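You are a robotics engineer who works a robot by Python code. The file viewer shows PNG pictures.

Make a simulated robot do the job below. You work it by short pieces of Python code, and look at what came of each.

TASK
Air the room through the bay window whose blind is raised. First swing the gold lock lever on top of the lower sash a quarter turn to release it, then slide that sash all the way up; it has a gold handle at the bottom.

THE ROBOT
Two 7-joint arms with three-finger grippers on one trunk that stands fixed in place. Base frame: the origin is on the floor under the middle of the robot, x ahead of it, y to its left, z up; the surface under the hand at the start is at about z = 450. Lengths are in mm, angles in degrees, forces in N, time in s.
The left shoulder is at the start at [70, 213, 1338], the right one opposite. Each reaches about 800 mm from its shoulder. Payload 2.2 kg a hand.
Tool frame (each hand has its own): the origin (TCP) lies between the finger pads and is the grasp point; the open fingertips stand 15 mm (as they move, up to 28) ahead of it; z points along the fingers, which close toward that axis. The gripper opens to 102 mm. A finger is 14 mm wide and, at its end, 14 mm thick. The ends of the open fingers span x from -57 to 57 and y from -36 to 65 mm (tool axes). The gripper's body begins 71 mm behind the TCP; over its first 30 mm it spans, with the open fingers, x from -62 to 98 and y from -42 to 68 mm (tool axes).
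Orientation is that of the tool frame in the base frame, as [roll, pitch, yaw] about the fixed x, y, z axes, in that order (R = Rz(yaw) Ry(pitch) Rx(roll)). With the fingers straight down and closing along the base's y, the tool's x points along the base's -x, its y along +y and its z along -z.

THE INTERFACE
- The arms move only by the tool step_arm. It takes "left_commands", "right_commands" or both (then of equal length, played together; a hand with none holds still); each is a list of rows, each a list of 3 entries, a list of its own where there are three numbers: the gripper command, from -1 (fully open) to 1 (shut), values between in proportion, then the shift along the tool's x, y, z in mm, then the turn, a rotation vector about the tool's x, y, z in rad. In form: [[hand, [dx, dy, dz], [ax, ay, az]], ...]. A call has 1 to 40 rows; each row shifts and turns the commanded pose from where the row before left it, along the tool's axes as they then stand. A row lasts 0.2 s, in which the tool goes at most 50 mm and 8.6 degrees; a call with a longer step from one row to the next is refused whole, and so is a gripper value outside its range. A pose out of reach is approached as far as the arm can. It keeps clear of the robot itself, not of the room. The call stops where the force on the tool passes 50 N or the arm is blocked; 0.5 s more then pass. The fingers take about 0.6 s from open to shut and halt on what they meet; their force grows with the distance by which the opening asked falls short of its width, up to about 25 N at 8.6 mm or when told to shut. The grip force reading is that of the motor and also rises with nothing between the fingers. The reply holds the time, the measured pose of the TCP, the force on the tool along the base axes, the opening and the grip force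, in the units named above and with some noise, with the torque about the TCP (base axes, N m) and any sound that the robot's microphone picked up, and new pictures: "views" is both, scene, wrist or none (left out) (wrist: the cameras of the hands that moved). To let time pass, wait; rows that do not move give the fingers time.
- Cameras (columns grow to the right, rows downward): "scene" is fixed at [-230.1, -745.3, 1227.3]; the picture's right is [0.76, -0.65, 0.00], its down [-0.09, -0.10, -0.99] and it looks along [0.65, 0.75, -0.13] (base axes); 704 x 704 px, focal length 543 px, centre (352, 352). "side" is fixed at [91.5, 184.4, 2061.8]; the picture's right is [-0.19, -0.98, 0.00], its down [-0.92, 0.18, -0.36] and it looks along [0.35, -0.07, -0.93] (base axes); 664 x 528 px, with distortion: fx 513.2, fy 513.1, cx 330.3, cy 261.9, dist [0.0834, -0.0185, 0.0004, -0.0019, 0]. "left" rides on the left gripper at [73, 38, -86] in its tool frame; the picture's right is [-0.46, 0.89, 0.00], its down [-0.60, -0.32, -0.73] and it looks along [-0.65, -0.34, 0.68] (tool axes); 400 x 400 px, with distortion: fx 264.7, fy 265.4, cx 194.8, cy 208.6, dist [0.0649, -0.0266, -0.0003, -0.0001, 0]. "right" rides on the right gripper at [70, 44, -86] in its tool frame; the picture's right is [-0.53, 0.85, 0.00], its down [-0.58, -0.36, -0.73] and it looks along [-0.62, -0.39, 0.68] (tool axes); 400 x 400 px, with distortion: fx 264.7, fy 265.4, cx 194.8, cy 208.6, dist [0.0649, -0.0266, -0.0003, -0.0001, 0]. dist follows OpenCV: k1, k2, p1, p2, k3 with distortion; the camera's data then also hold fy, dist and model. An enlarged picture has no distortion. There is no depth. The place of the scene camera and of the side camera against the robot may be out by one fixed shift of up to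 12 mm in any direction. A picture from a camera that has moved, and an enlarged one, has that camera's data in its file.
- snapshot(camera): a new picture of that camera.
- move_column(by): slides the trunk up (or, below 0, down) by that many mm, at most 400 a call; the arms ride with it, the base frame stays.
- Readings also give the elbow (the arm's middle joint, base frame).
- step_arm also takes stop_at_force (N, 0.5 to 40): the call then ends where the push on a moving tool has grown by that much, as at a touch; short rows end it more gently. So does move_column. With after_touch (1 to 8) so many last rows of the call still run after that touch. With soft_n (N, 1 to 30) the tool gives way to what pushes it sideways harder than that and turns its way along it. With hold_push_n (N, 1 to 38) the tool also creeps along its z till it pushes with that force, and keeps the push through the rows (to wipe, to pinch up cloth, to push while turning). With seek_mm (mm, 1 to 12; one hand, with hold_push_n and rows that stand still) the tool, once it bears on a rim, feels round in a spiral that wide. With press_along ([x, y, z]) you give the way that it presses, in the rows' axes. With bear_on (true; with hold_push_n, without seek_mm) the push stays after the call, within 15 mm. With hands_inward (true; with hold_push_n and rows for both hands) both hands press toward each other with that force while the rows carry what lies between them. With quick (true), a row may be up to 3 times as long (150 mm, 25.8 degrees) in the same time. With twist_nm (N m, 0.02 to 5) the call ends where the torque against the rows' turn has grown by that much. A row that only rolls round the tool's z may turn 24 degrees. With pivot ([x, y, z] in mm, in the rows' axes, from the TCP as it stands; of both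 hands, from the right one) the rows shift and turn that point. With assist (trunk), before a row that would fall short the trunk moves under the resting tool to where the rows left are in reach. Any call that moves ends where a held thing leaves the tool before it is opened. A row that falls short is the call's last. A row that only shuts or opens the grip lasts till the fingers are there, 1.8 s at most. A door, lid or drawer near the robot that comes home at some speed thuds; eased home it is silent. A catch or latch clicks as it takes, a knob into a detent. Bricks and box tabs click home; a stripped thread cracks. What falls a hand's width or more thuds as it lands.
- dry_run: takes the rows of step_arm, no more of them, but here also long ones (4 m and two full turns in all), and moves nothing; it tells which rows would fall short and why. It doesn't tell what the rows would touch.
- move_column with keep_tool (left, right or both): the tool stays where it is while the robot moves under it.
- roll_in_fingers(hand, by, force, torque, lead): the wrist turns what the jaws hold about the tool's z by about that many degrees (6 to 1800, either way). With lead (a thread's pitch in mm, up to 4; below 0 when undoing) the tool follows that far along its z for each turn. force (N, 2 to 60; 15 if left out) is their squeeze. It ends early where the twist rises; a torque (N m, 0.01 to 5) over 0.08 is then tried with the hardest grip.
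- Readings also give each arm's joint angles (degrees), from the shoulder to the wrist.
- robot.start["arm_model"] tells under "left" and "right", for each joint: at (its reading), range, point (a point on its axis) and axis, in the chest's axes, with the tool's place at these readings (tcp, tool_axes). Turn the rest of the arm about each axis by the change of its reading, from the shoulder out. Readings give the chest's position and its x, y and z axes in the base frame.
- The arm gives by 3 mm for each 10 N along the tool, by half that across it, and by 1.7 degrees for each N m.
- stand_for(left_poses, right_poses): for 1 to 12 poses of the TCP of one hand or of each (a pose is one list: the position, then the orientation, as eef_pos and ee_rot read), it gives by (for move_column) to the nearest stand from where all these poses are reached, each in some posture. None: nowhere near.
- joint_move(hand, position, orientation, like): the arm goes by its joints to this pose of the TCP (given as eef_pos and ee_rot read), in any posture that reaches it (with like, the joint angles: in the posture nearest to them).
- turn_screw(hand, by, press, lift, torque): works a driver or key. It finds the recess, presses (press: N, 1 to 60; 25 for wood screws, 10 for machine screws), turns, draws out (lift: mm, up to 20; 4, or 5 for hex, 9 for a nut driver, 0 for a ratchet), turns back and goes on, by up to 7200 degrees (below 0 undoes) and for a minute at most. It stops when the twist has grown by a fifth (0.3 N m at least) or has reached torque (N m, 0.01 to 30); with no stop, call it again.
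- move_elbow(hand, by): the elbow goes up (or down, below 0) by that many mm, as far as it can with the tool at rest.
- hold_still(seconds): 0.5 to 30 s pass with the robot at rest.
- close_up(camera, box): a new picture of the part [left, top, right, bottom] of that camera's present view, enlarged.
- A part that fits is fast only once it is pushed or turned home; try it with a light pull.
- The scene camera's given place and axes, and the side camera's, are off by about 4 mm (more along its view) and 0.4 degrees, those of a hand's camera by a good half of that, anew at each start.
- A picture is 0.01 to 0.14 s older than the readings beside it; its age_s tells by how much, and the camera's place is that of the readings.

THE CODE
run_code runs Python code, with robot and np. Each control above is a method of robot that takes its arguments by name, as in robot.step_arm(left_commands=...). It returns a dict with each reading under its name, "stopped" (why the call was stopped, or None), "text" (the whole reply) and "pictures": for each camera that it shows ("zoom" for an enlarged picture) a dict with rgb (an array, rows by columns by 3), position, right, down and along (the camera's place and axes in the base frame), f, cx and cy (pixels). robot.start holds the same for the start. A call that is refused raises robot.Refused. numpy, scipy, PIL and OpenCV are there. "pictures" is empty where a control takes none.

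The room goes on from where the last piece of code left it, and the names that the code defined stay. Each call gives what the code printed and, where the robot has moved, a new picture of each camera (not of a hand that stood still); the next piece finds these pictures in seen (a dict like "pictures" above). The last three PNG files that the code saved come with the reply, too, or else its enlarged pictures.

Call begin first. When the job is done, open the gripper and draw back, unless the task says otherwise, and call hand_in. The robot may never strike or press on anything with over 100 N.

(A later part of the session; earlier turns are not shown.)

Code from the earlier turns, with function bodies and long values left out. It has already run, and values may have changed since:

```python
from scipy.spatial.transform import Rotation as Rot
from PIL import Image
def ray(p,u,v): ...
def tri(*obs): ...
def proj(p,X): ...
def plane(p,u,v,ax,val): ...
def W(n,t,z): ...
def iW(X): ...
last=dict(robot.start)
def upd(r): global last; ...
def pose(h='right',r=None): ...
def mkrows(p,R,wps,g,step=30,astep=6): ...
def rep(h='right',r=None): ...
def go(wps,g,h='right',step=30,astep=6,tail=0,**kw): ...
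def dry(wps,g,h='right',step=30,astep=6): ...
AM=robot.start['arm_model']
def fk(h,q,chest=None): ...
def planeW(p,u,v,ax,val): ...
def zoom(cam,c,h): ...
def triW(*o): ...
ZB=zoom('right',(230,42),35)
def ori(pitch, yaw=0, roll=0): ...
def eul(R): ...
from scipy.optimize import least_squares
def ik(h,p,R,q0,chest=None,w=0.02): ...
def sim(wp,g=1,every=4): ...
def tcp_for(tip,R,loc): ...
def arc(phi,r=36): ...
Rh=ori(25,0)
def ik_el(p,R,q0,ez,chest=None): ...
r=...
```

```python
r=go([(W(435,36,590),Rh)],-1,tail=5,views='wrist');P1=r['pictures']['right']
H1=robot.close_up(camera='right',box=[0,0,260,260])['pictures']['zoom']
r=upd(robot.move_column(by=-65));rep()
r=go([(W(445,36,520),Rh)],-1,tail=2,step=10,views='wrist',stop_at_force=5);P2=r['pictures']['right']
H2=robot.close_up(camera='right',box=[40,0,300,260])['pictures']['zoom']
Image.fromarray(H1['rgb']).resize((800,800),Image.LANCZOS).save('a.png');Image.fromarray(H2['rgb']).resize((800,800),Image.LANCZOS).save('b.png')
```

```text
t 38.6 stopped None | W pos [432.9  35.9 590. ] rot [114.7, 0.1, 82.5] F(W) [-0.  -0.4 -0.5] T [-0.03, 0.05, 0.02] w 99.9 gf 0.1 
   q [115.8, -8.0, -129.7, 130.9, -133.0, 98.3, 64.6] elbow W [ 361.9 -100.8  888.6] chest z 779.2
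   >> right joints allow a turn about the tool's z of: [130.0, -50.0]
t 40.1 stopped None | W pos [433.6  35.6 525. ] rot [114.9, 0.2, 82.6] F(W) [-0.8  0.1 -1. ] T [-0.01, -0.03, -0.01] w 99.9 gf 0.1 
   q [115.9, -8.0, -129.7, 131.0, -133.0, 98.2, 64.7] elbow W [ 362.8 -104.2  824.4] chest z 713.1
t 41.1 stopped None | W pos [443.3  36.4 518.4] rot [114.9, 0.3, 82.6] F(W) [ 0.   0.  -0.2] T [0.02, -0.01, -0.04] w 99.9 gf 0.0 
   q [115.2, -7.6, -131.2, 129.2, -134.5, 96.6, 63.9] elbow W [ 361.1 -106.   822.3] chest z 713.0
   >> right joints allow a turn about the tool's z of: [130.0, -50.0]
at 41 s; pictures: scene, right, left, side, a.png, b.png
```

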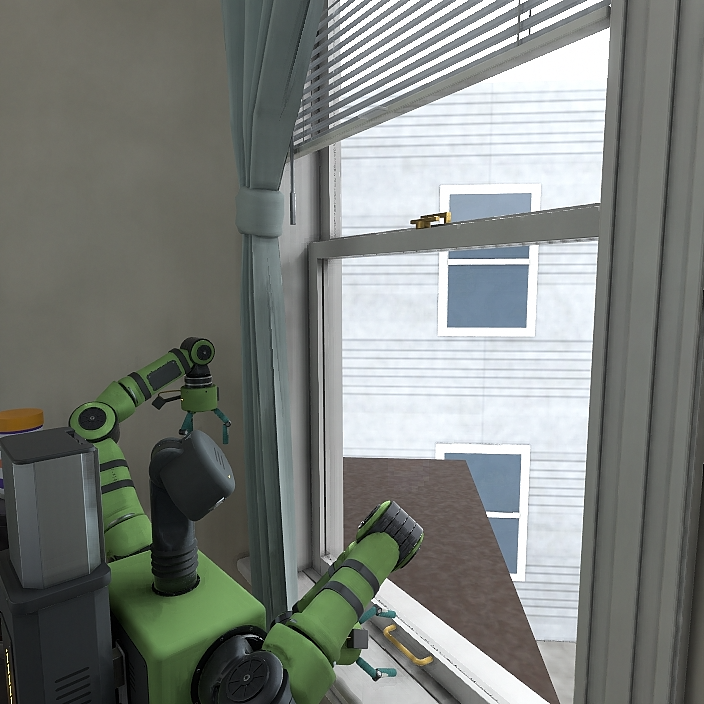

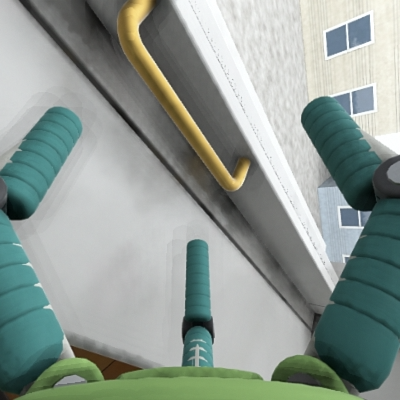

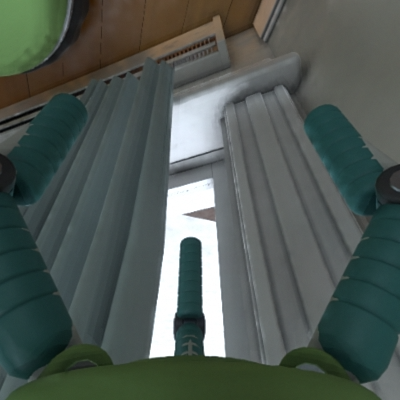

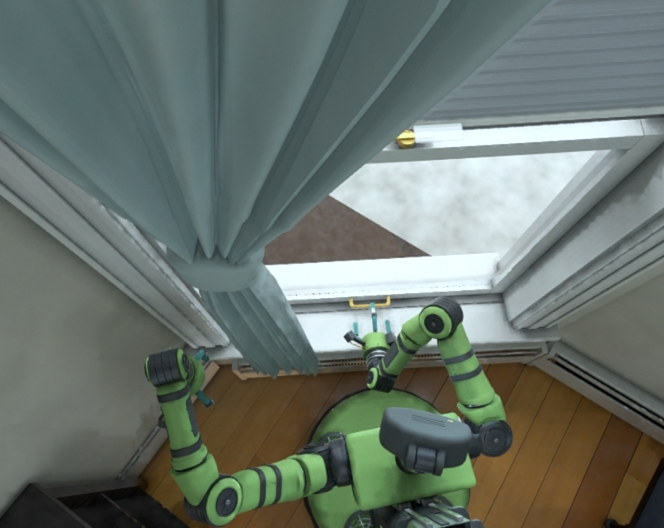

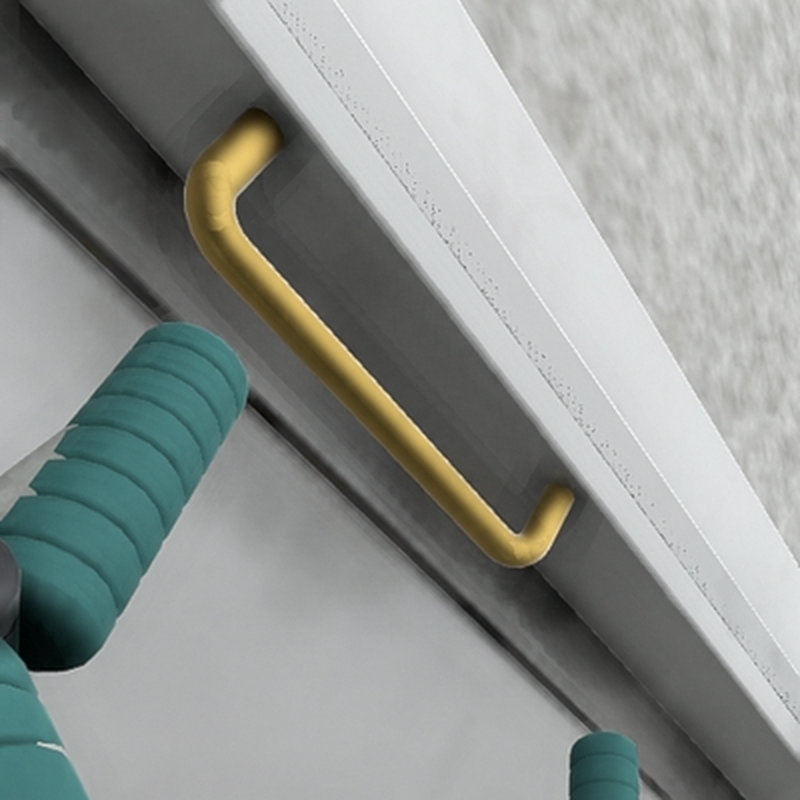

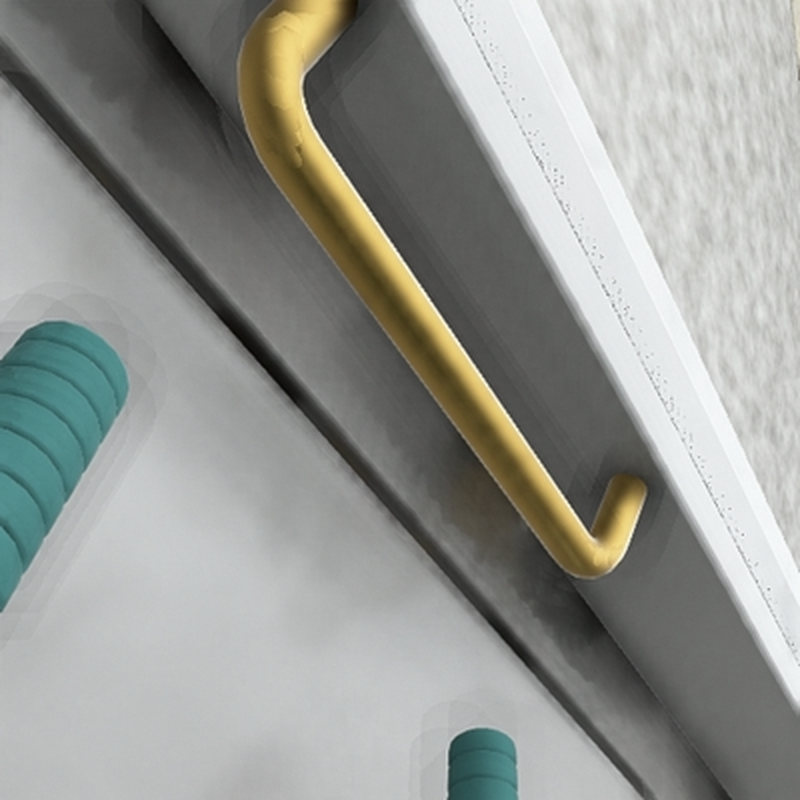

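```python
def lineW(*obs):
    # line parallel to t: solve (n,z)
    A=[];b=[]
    for P,u,v in obs:
        o,d=ray(P,u,v);o=iW(o);d=iW(d);m=np.array([d[2],-d[0]]);m/=np.linalg.norm(m)
        A.append(m);b.append(m@o[[0,2]])
    x=np.linalg.lstsq(np.array(A),np.array(b),rcond=None)[0];return x,np.array(A)@x-b
h=lambda P,u,v:(P,u/2,v/2)
print('bar',lineW(h(H1,270,300),h(H1,470,505),h(H2,340,235),h(H2,540,510)))
print('bar+scene-free', lineW(h(H1,270,300),h(H1,470,505),h(H2,340,235),h(H2,540,510),(ZB,205,178)))
print('rail top front edge',lineW(h(H1,205,0),h(H1,800,765),h(H2,400,0),h(H2,800,720)))
print('rail bottom',lineW(h(H1,25,0),h(H1,775,800),h(H2,145,0),h(H2,733,800)))
print('sill gap',lineW(h(H1,0,167),h(H1,665,800),h(H2,0,68),h(H2,650,800)))
print('foot R',triW(h(H1,560,495),h(H2,630,487)))
print('foot L',planeW(*h(H1,265,128),0,528))
print('sill front', planeW(P2,100,355,2,450))
```

```text
bar (array([495.2, 489.9]), array([-0.9,  0.9, -0.2,  0.2]))
bar+scene-free (array([494.4, 490.8]), array([-0.7,  1.1, -0.3,  0.1, -0.1]))
rail top front edge (array([519.7, 506.1]), array([ 0.3, -0.3,  0.1, -0.1]))
rail bottom (array([540.4, 441.2]), array([-4.3,  5.5, -0.2, -1. ]))
sill gap (array([488.7, 458.5]), array([-0.2,  0.2, -0.5,  0.5]))
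foot R (array([520.4, -21.3, 495.2]), array([0.5, 0.5]))
foot L [528.   94.7 486.9]
sill front [366.7 -12.6 450. ]
at 41 s; pictures: none, as the robot has not moved
```

```python
Rg=ori(20,0);BAR=W(496,36,489)
G=BAR-Rg@np.array([0,5.5,6])
print(iW(G))
g40=1-2*40/102
r=go([(G-Rg@np.array([0,0,45]),Rg)],g40,step=8,tail=3)
r=go([(G-Rg@np.array([0,0,20]),Rg)],g40,step=4,stop_at_force=4,tail=2)
H3=robot.close_up(camera='right',box=[90,40,310,260])['pictures']['zoom']
Image.fromarray(H3['rgb']).resize((800,800),Image.LANCZOS).save('a.png')
H4=robot.close_up(camera='scene',box=[355,605,445,695])['pictures']['zoom'];Image.fromarray(H4['rgb']).save('b.png')
H5=robot.close_up(camera='side',box=[335,280,415,345])['pictures']['zoom'];Image.fromarray(H5['rgb']).save('c.png')
```

```text
[488.5  36.  485.9]
t 42.4 stopped None | W pos [447.9  36.7 502.9] rot [110.1, -0.4, 81.9] F(W) [-1.3  0.   0.1] T [-0.01, -0.03, 0.03] w 37.9 gf 0.1 
   q [110.9, -11.7, -135.6, 126.3, -138.0, 101.4, 68.5] elbow W [364.3 -85.8 799.3] chest z 713.0
   >> right joints allow a turn about the tool's z of: [120.0, -40.0]
t 44.4 stopped None | W pos [469.9  33.6 491.9] rot [110.0, 0.2, 82.3] F(W) [-0.7 -0.5 -0.1] T [0.03, -0.02, 0.02] w 37.9 gf 0.1 
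   q [110.2, -10.6, -139.0, 123.0, -141.3, 97.6, 66.9] elbow W [367.4 -89.6 792.1] chest z 713.0
   >> right joints allow a turn about the tool's z of: [130.0, -40.0]
at 44 s; pictures: scene, right, side, a.png, b.png, c.png
```

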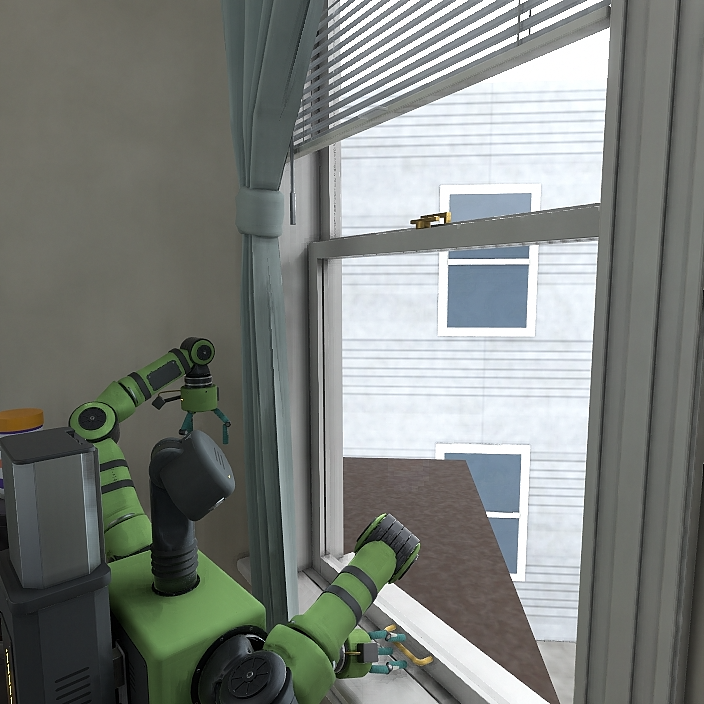

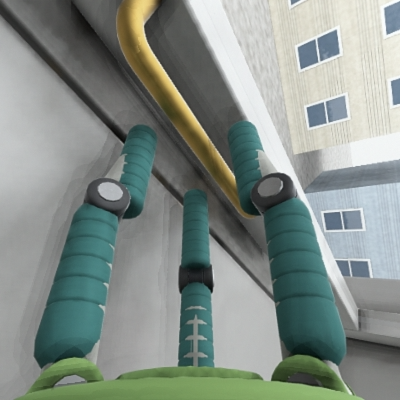

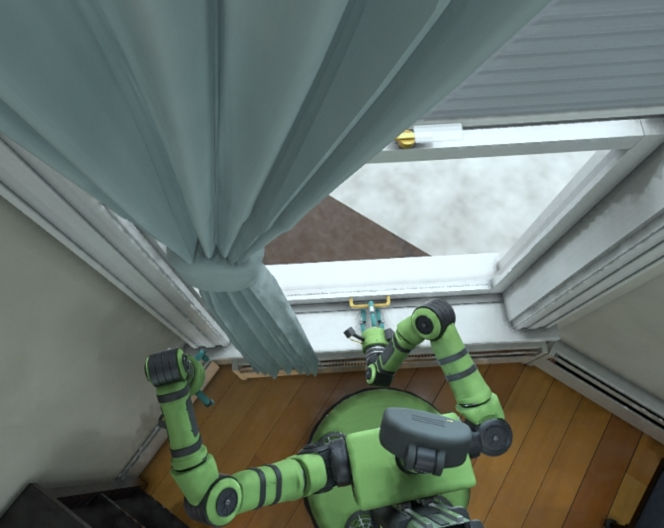

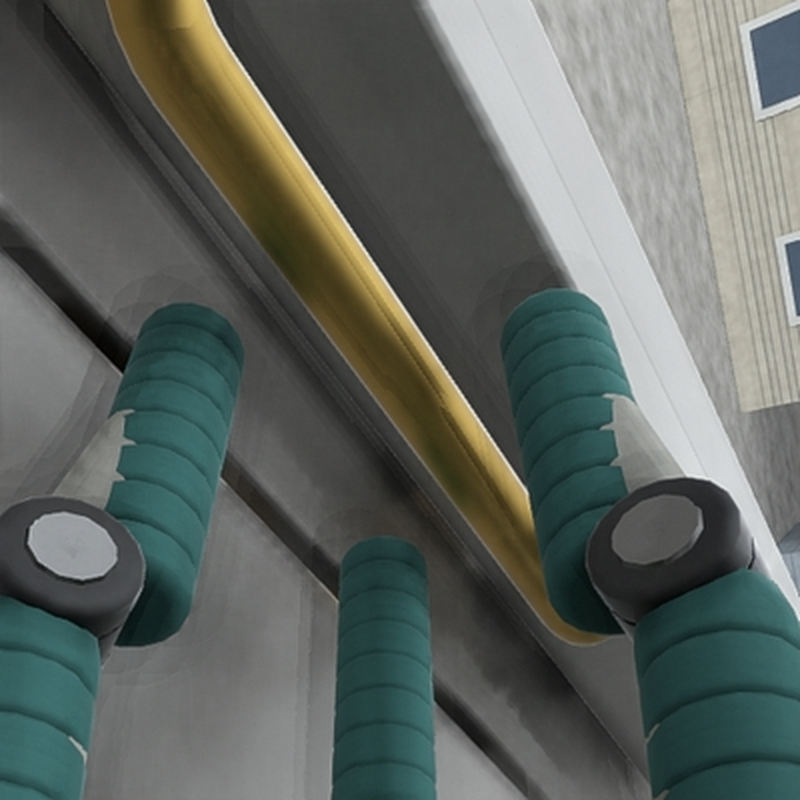

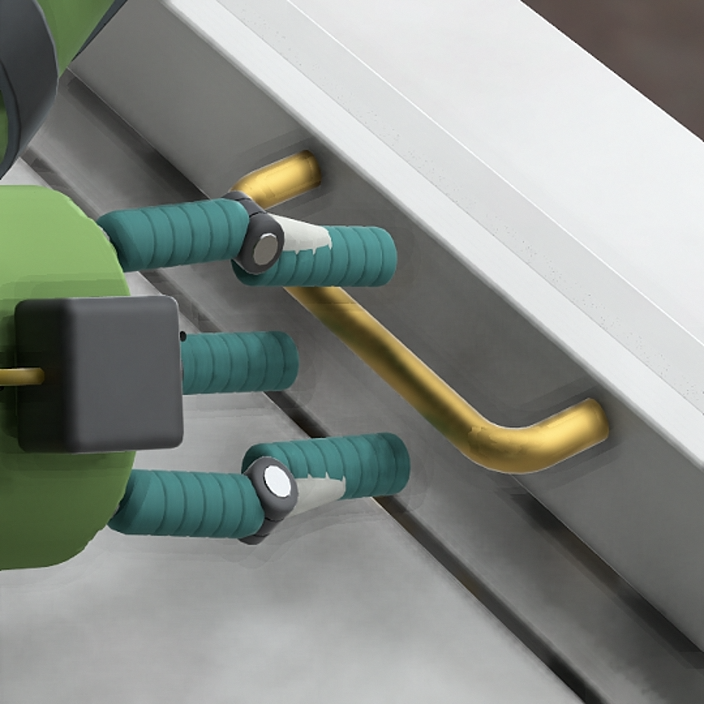

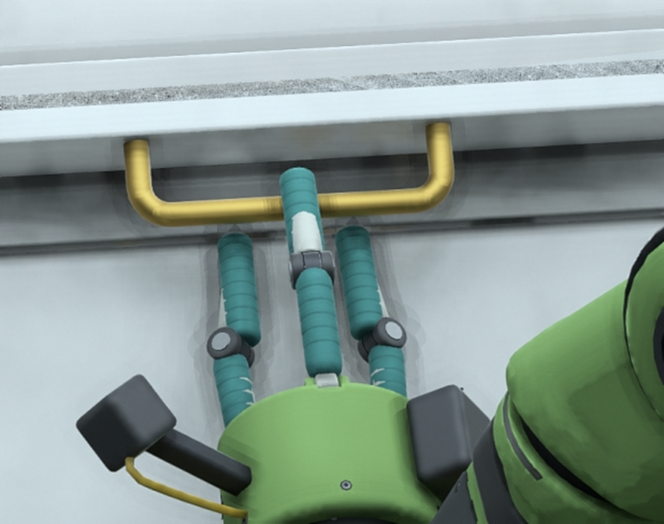

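```python
p,R=pose()
bar,_=lineW((H4,340,320),(H4,450,415),(H5,190,212),(H5,400,202));print('bar fixed cams',bar,_)
tp=triW((H4,378,256),(H5,298,182));tl=triW((H4,279,360),(H5,236,247));tr=triW((H4,390,463),(H5,353,240));print(tp,tl,tr)
cen=(tp[0]+tl[0]+tr[0])/3;print('cen',cen,'model',iW(p+R@[0,0,20]))
b=W(bar[0],cen[1],bar[1]);print('bar rel tips centre (tool)',R.T@(b-W(*cen)))
print('rail face',lineW((H4,165,0),(H4,700,475),(H5,0,143),(H5,664,110)))
print('wrist',lineW(h(H1,270,300),h(H1,470,505),h(H2,340,235),h(H2,540,510),h(H3,260,170),h(H3,490,510)))
```

```text
bar fixed cams [512.6 479.3] [-0.5  0.5  0.5 -0.5]
(array([519. ,  38.5, 497.3]), array([1.4, 1.4])) (array([504.6,  61.9, 458.8]), array([1.3, 1.3])) (array([504.7,  14.8, 458.9]), array([1.5, 1.5]))
cen [509.4  38.4 471.7] model [488.7  33.5 485.1]
bar rel tips centre (tool) [-0.   8.3  0.4]
rail face (array([540.5, 494. ]), array([ 1.4, -1.4,  1.2, -1.1]))
wrist (array([496.8, 487.9]), array([-1. ,  0.8,  0.2,  0.6,  0.5, -1.1]))
at 44 s; pictures: none, as the robot has not moved
```

```python
p,R=pose();g31=1-2*32/102
r=go([(p+R@[0,3,0],Rg)],g31,step=3,tail=3)
G=p+R@[0,3,14]
r=go([(G,Rg)],g31,step=2,stop_at_force=4,tail=2)
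if r['stopped'] is None:
    r=upd(robot.step_arm(right_commands=[[0.6,[0,0,0],[0,0,0]]]*2+[[1,[0,0,0],[0,0,0]]]*5));rep()
H4=robot.close_up(camera='scene',box=[355,605,445,695])['pictures']['zoom']
H5=robot.close_up(camera='side',box=[335,280,415,345])['pictures']['zoom']
```

```text
t 45.5 stopped None | W pos [469.4  34.3 494.6] rot [110.1, 0.2, 82.3] F(W) [0.4 0.4 0.2] T [0.02, -0.01, -0.01] w 30.0 gf 0.1 
   q [110.6, -10.4, -138.5, 123.2, -141.0, 97.5, 66.5] elbow W [367.8 -93.3 794.9] chest z 713.0
   >> right joints allow a turn about the tool's z of: [130.0, -40.0]
t 47.7 stopped None | W pos [485.2  33.9 488.8] rot [110.1, -0.5, 82.3] F(W) [ 0.6 -0.2 -0.9] T [0.01, 0.02, -0.03] w 30.0 gf 0.0 
   q [110.2, -9.3, -139.9, 121.0, -142.9, 94.9, 66.0] elbow W [370.  -95.1 794.9] chest z 713.0
   >> right joints allow a turn about the tool's z of: [130.0, -250.0]
t 49.7 stopped None | W pos [485.6  33.8 489.2] rot [109.9, -0.3, 82.3] F(W) [ 1.1 -0.1  2.8] T [-0.13, -0.02, 0.01] w 14.7 gf 24.4 
   q [110.3, -9.3, -140.0, 120.9, -142.9, 94.8, 65.8] elbow W [370.  -95.1 794.9] chest z 713.1
   >> right joints allow a turn about the tool's z of: [130.0, -250.0]
at 50 s; pictures: scene, right, side, 071_zoom.png, 072_zoom.png
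```

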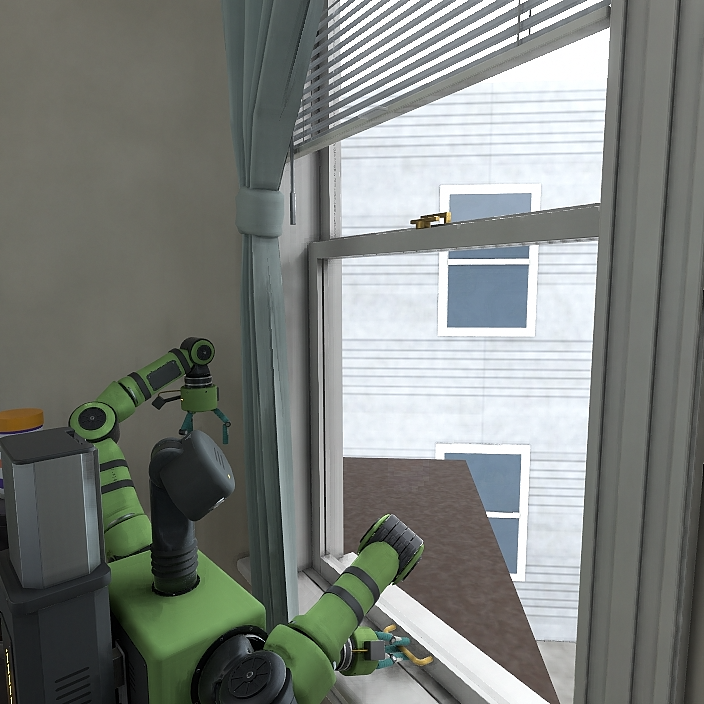

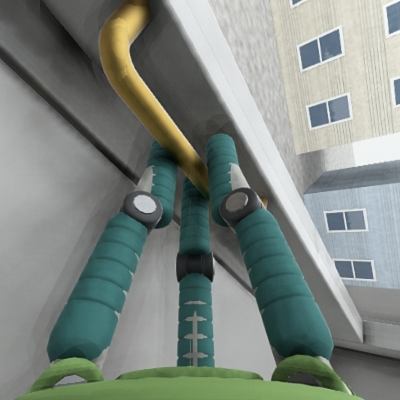

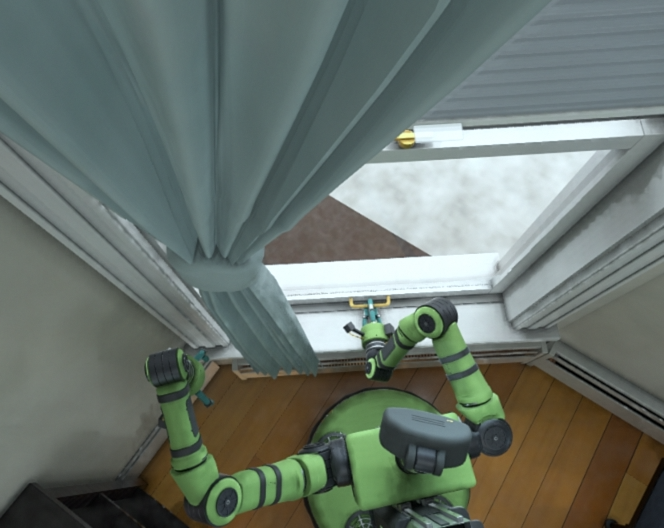

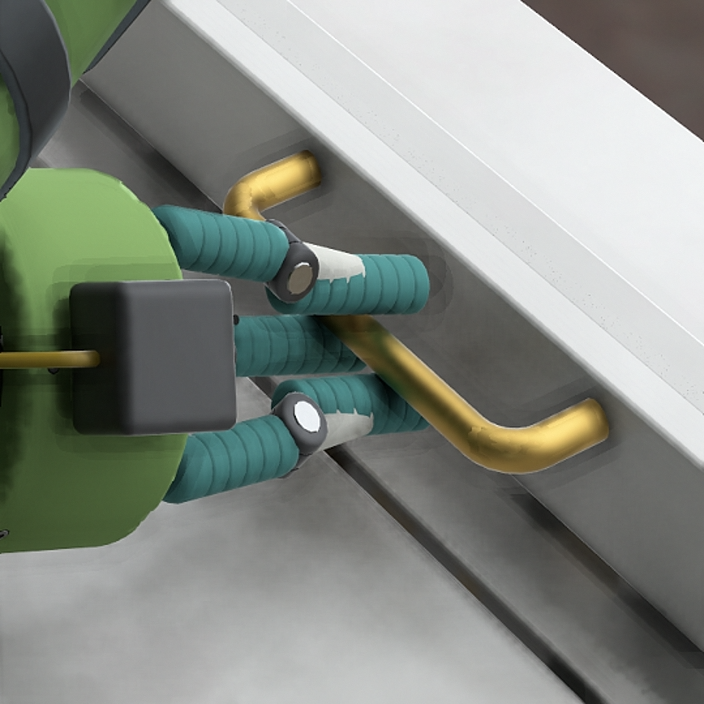

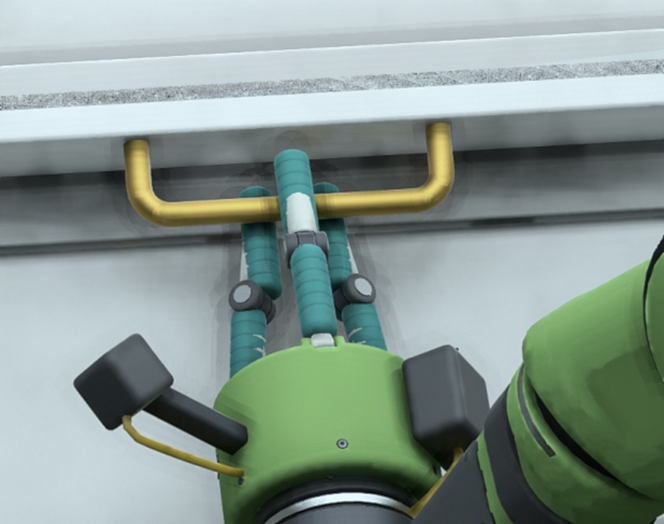

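```python
p0,R0=pose()
r=go([(p0+[0,0,30],R0)],1,step=2.5,stop_at_force=35,tail=0)
H4=robot.close_up(camera='scene',box=[355,590,445,680])['pictures']['zoom'];ZE=zoom('scene',(425,205),45)
```

```text
t 52.7 stopped None | W pos [485.   34.6 516.1] rot [111.5, -0.1, 82.4] F(W) [  6.8  -0.7 -17.6] T [-0.04, 0.2, 0.1] w 14.7 gf 25.2 
   q [114.8, -6.7, -136.5, 123.9, -140.2, 93.2, 62.9] elbow W [ 367.4 -110.2  817.7] chest z 714.3
   >> right joints allow a turn about the tool's z of: [140.0, -50.0]
at 53 s; pictures: scene, right, side, 075_zoom.png, 076_zoom.png
```

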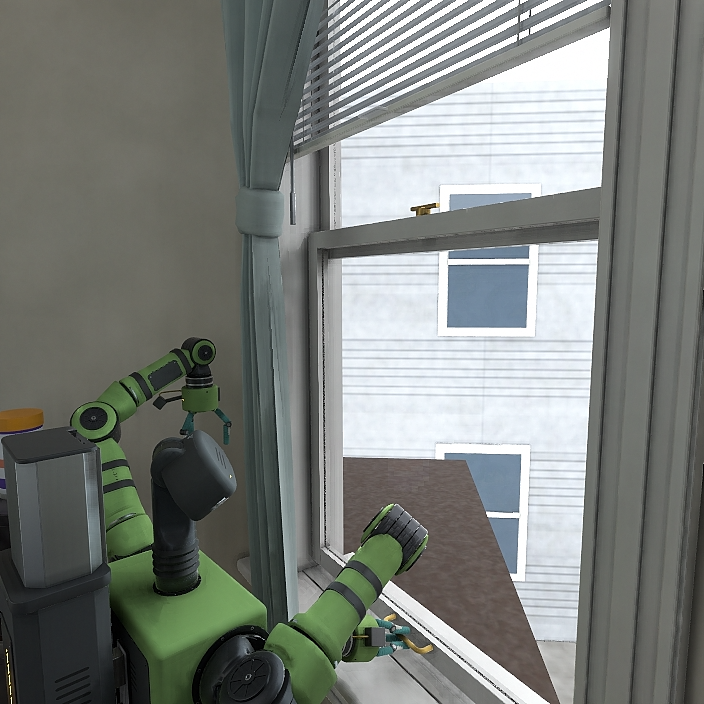

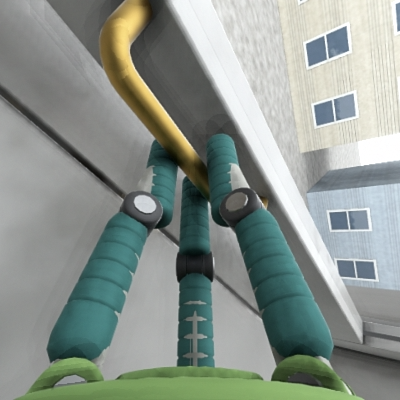

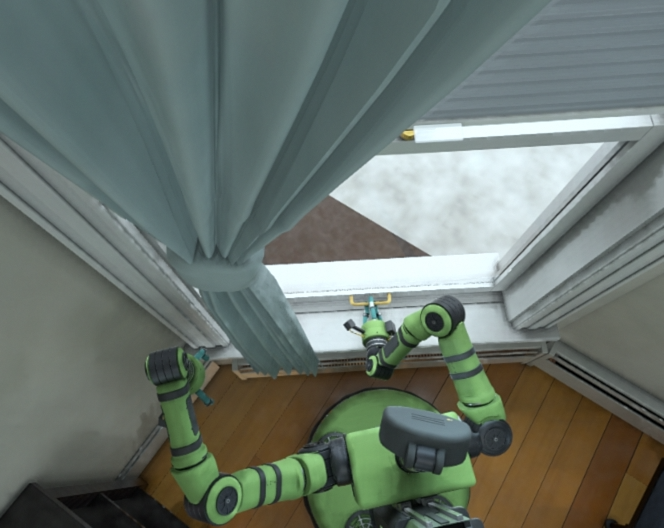

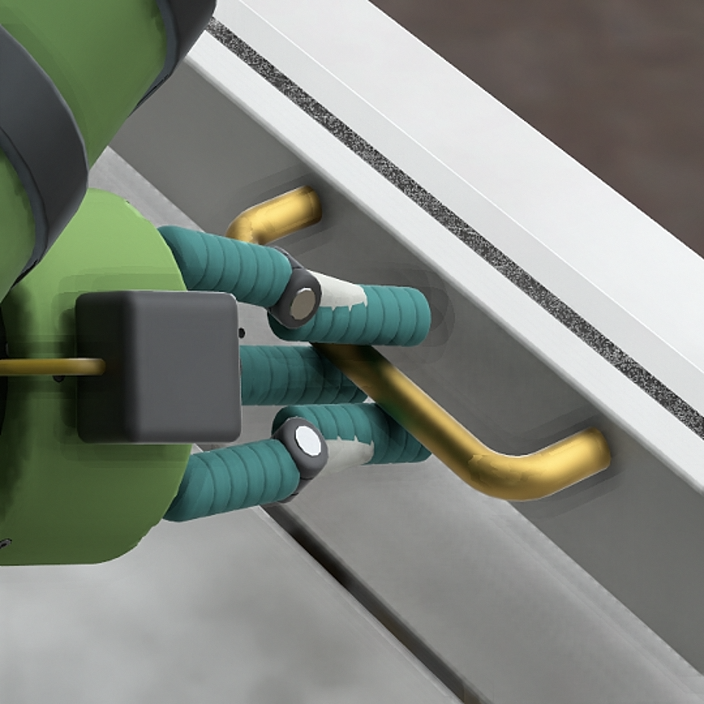

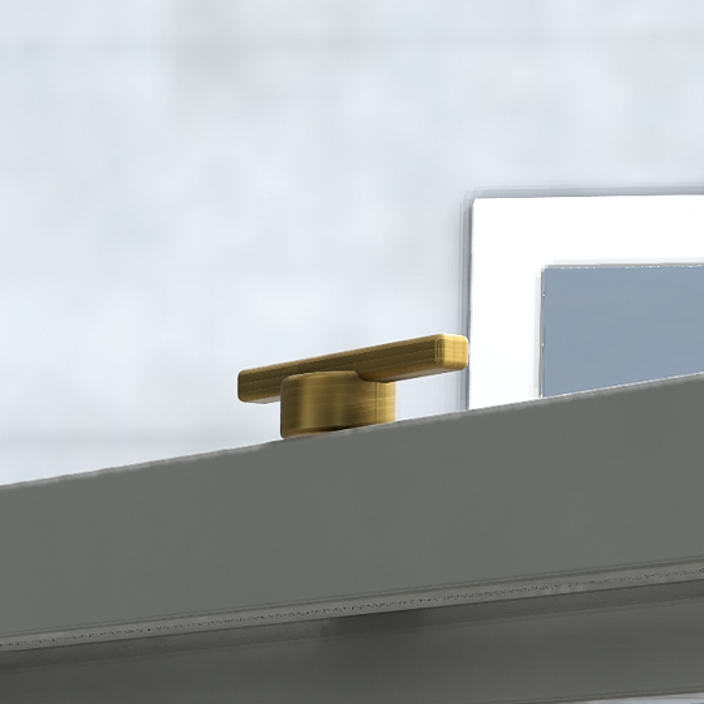

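```python
r=upd(robot.move_column(by=200,stop_at_force=12));rep();print(r['left_force'],r['left_eef_pos'])
```

```text
t 65.8 stopped None | W pos [486.3  34.8 715.3] rot [111.5, 0.0, 82.3] F(W) [  4.1  -0.  -17.6] T [-0.08, 0.24, 0.03] w 14.7 gf 24.2 
   q [115.5, -7.1, -136.6, 124.0, -139.4, 92.8, 63.2] elbow W [ 366.4 -109.2 1021.7] chest z 912.3
[-0.5, -0.9, -0.5] [305.1, 452.7, 1055.8]
at 66 s; pictures: scene, right, left, side
```

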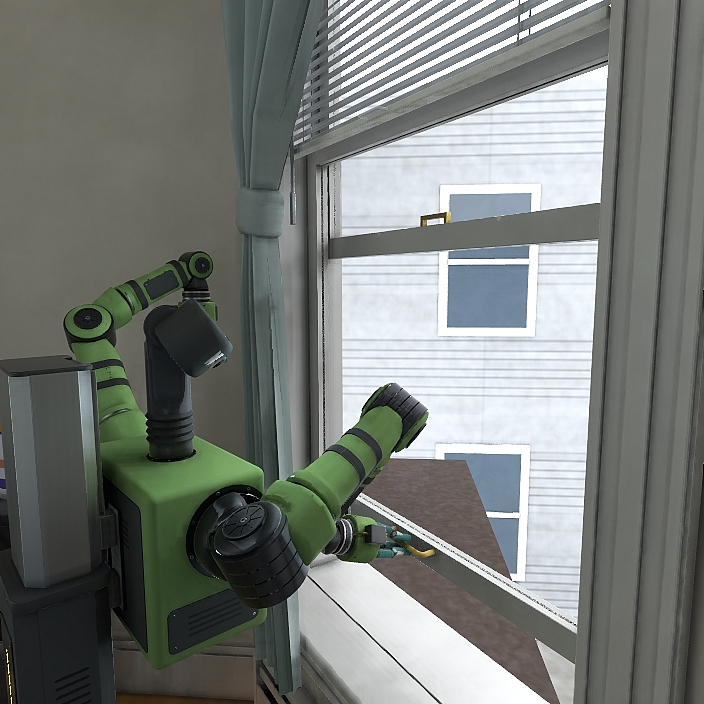

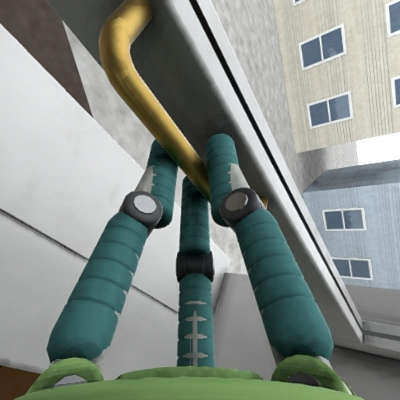

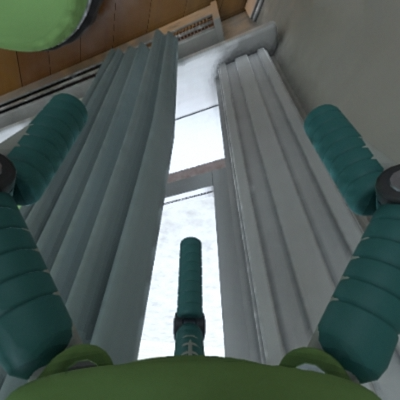

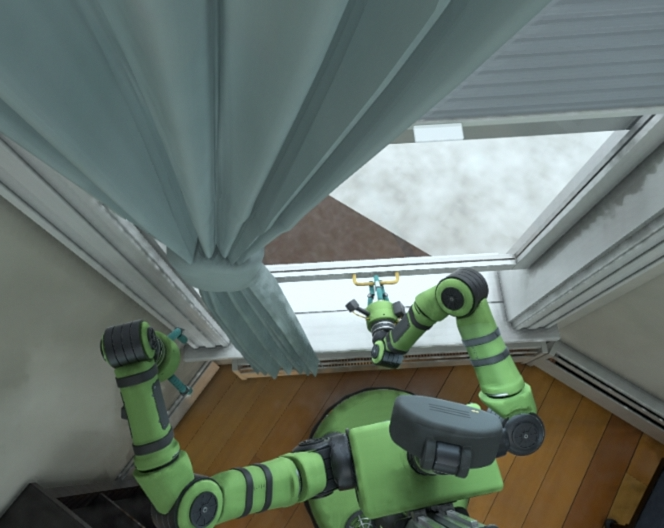

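```python
r=upd(robot.move_column(by=220,stop_at_force=12));rep();print(r['left_force'],r['left_eef_pos'])
```

```text
t 80.0 stopped None | W pos [486.   34.2 938.1] rot [110.7, 0.0, 82.2] F(W) [ -1.8  -3.3 -18.5] T [-0.12, 0.28, -0.02] w 14.7 gf 24.7 
   q [116.0, -6.9, -136.0, 124.4, -139.3, 93.5, 62.8] elbow W [ 363.3 -107.8 1240.4] chest z 1130.1
[0.9, -0.4, 0.4] [304.3, 451.6, 1276.5]
at 80 s; pictures: scene, right, left, side
```

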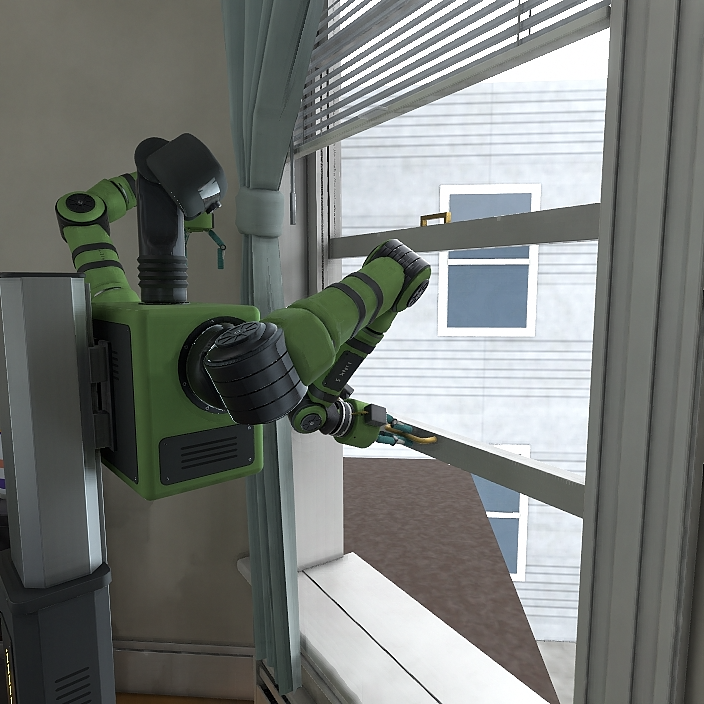

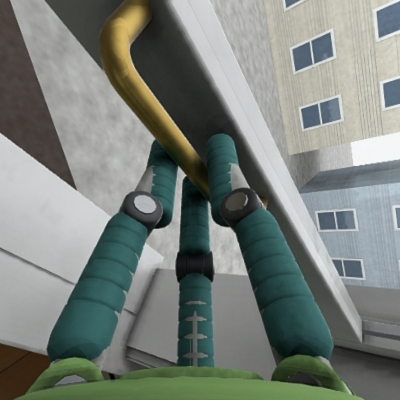

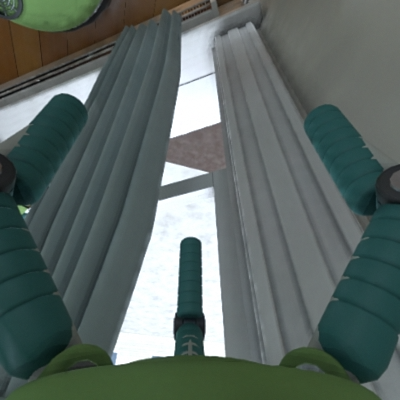

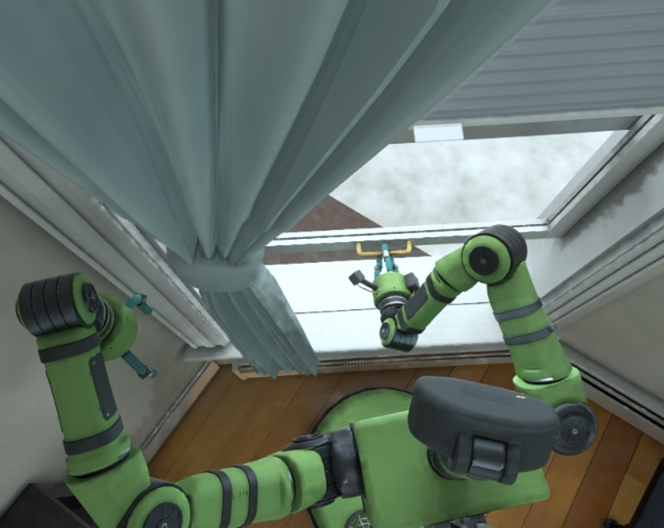

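```python
for i in range(2):
    p,R=pose()
    r=go([(p+[0,0,100],R)],1,step=5,stop_at_force=12)
    F=iW(r['right_force'])
    if r['stopped'] is not None or np.hypot(F[0],F[1])>12 or F[2]<-26: break
```

```text
t 83.2 stopped stopped in row 13 (right hand): the force on the tool changed by as much as was asked; the commanded pose now lies on the row's line, as far along as the tool got | W pos [485.1  34.3 991.5] rot [111.4, 0.1, 82.3] F(W) [  1.1  -1.7 -18.7] T [-0.1, 0.33, -0.03] w 14.7 gf 24.3 
   q [123.2, -2.3, -130.3, 127.8, -134.6, 91.5, 57.4] elbow W [ 351.9 -130.5 1284.8] chest z 1134.5
   >> right joints allow a turn about the tool's z of: [150.0, -60.0]
   >> stopped in row 13 (right hand): the force on the tool changed by as much as was asked; the commanded pose now lies on the row's line, as far along as the tool got
at 83 s; pictures: scene, right, side
```

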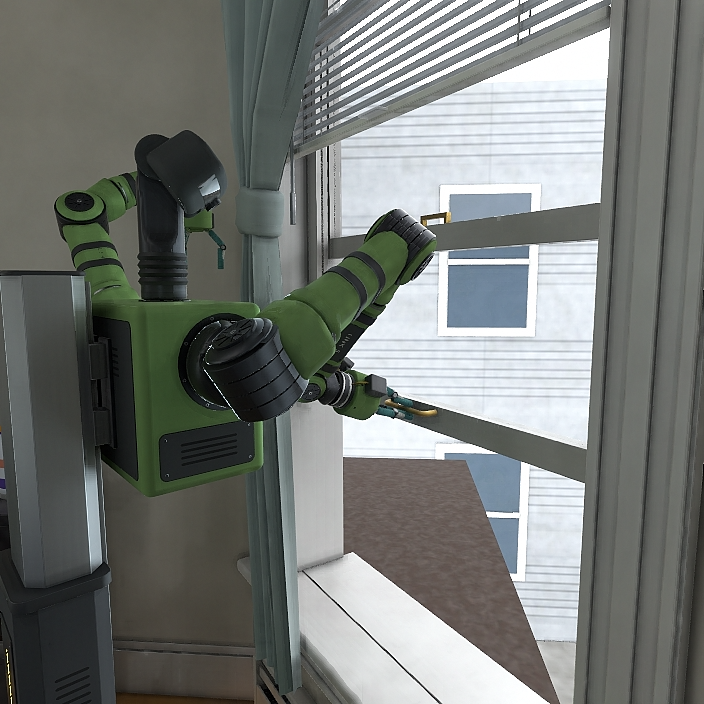

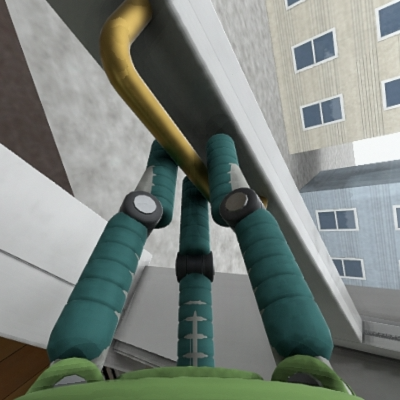

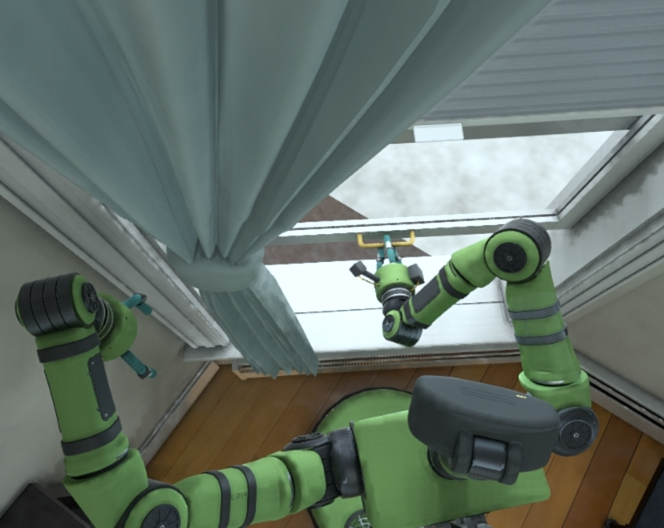

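```python
def handle_px():
    z=robot.close_up(camera='scene',box=[400,385,460,445])['pictures']['zoom'];im=z['rgb'].astype(int)
    m=(im[...,0]-im[...,2]>60)&(im[...,0]>110);m[:,:200]=False
    ys,xs=np.nonzero(m);return planeW(z,xs.mean(),ys.mean(),0,525)[2]
print('h',handle_px())
for i in range(8):
    p,R=pose()
    r=upd(robot.step_arm(right_commands=[[1,(R.T@[0,0,1.]).tolist(),[0,0,0]]]*2+[[1,[0,0,0],[0,0,0]]]*3))
    F=iW(r['right_force']);print(i,iW(r['right_eef_pos']),F,r['right_width'],r['stopped'],'h',round(handle_px(),2))
    if F[2]<-34 or r['stopped']: break
```

```text
h 984.6127537859145
0 [485.1  34.3 991.4] [  1.   -3.2 -24.2] 14.7 None h 984.61
1 [485.1  34.3 991.4] [  0.7  -1.1 -26. ] 14.7 None h 984.61
2 [485.1  34.3 991.5] [ -1.4   1.6 -29.3] 14.7 None h 984.61
3 [485.1  34.3 991.5] [ -0.7  -2.  -34.2] 14.7 None h 984.61
at 88 s; pictures: scene, side, 088_zoom.png, 090_zoom.png, 092_zoom.png
```

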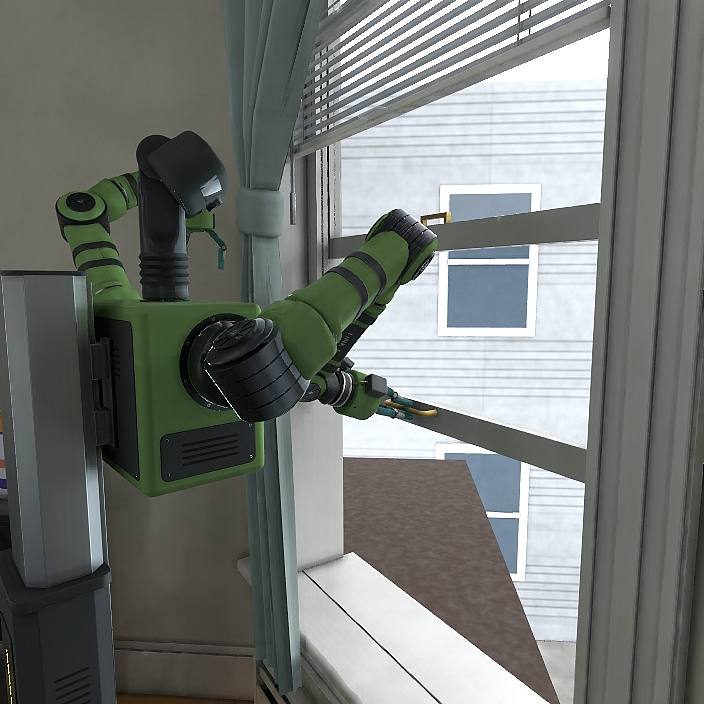

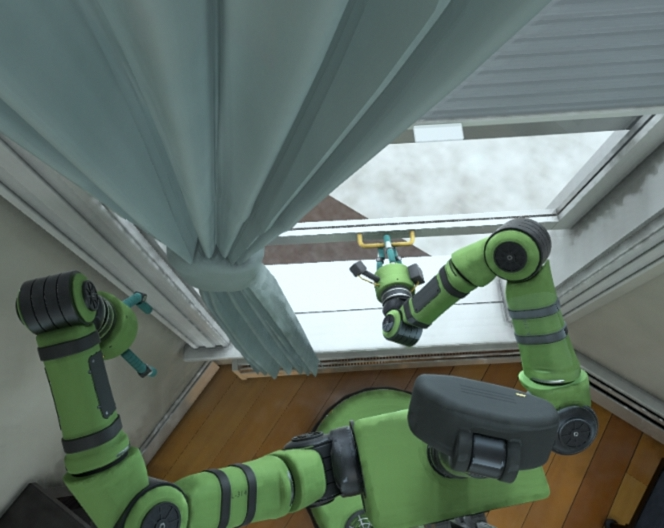

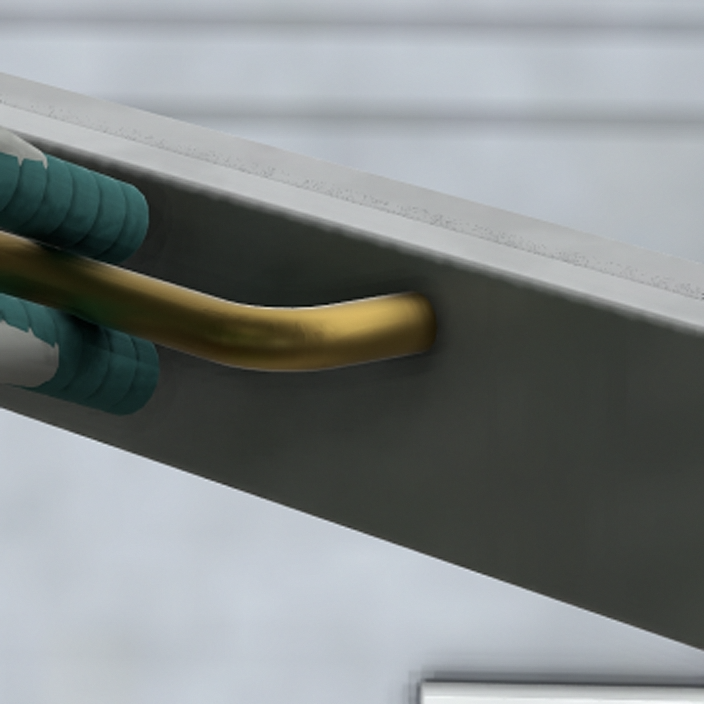

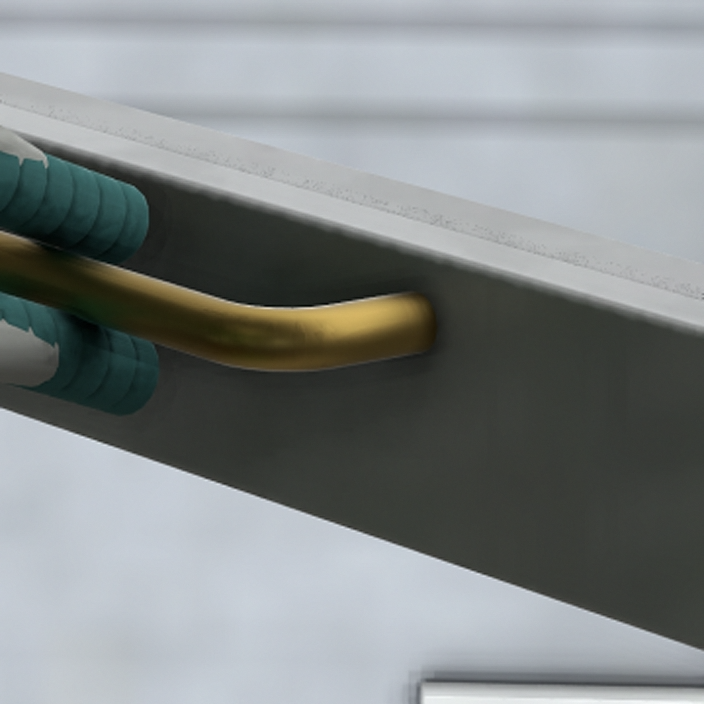

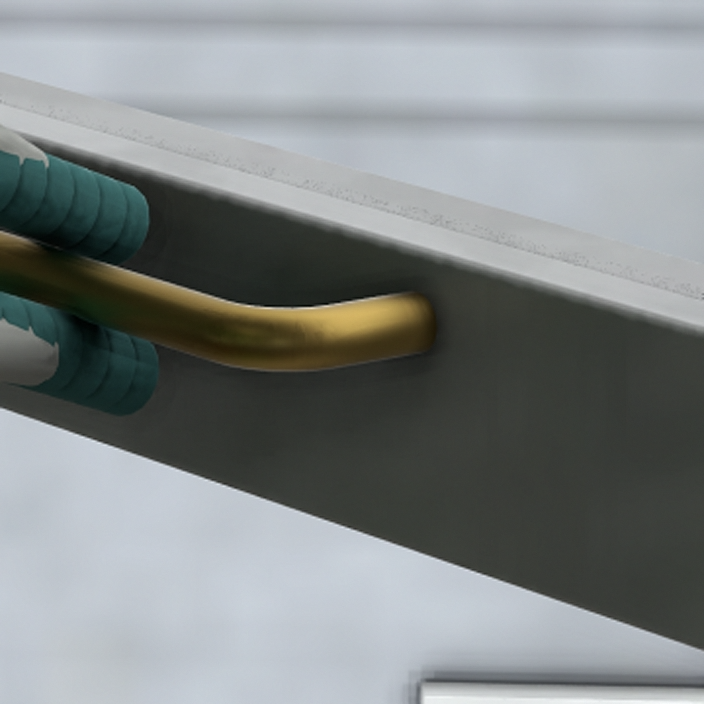

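```python
for i in range(14):
    p,R=pose()
    r=upd(robot.step_arm(right_commands=[[1,(R.T@[0,0,-1.]).tolist(),[0,0,0]]]*2+[[1,[0,0,0],[0,0,0]]]*2))
    F=iW(r['right_force']);print(i,iW(r['right_eef_pos']),F)
    if F[2]>-6 or r['stopped']: break
print('h',handle_px())
r=upd(robot.step_arm(right_commands=[[0.6,[0,0,0],[0,0,0]]]*2+[[g31,[0,0,0],[0,0,0]]]*4));rep()
r=upd(robot.hold_still(seconds=2));print('h',handle_px())
```

```text
0 [485.1  34.3 991.5] [ -0.7   0.4 -30.7]
1 [485.1  34.3 991.5] [ -0.6   0.5 -27.3]
2 [485.1  34.3 991.4] [  1.6  -1.2 -23.7]
3 [485.   34.3 991.3] [  3.   -1.2 -17.5]
4 [485.   34.3 991.2] [  1.7  -1.9 -11.4]
5 [485.   34.3 991.2] [  2.4  -1.9 -10. ]
6 [485.   34.3 991.1] [ 2.  -1.5 -1.1]
h 984.6162533694194
t 96.6 stopped None | W pos [482.9  34.4 992.5] rot [109.8, -0.1, 82.4] F(W) [-0.1  1.1  0. ] T [-0.03, -0.02, 0.02] w 29.8 gf 0.1 
   q [122.6, -2.8, -130.9, 127.8, -135.8, 92.8, 58.2] elbow W [ 356.4 -131.3 1281.8] chest z 1134.3
   >> right joints allow a turn about the tool's z of: [150.0, -60.0]
h 984.6112422634259
at 99 s; pictures: scene, right, left, side, 101_zoom.png, 104_zoom.png
```

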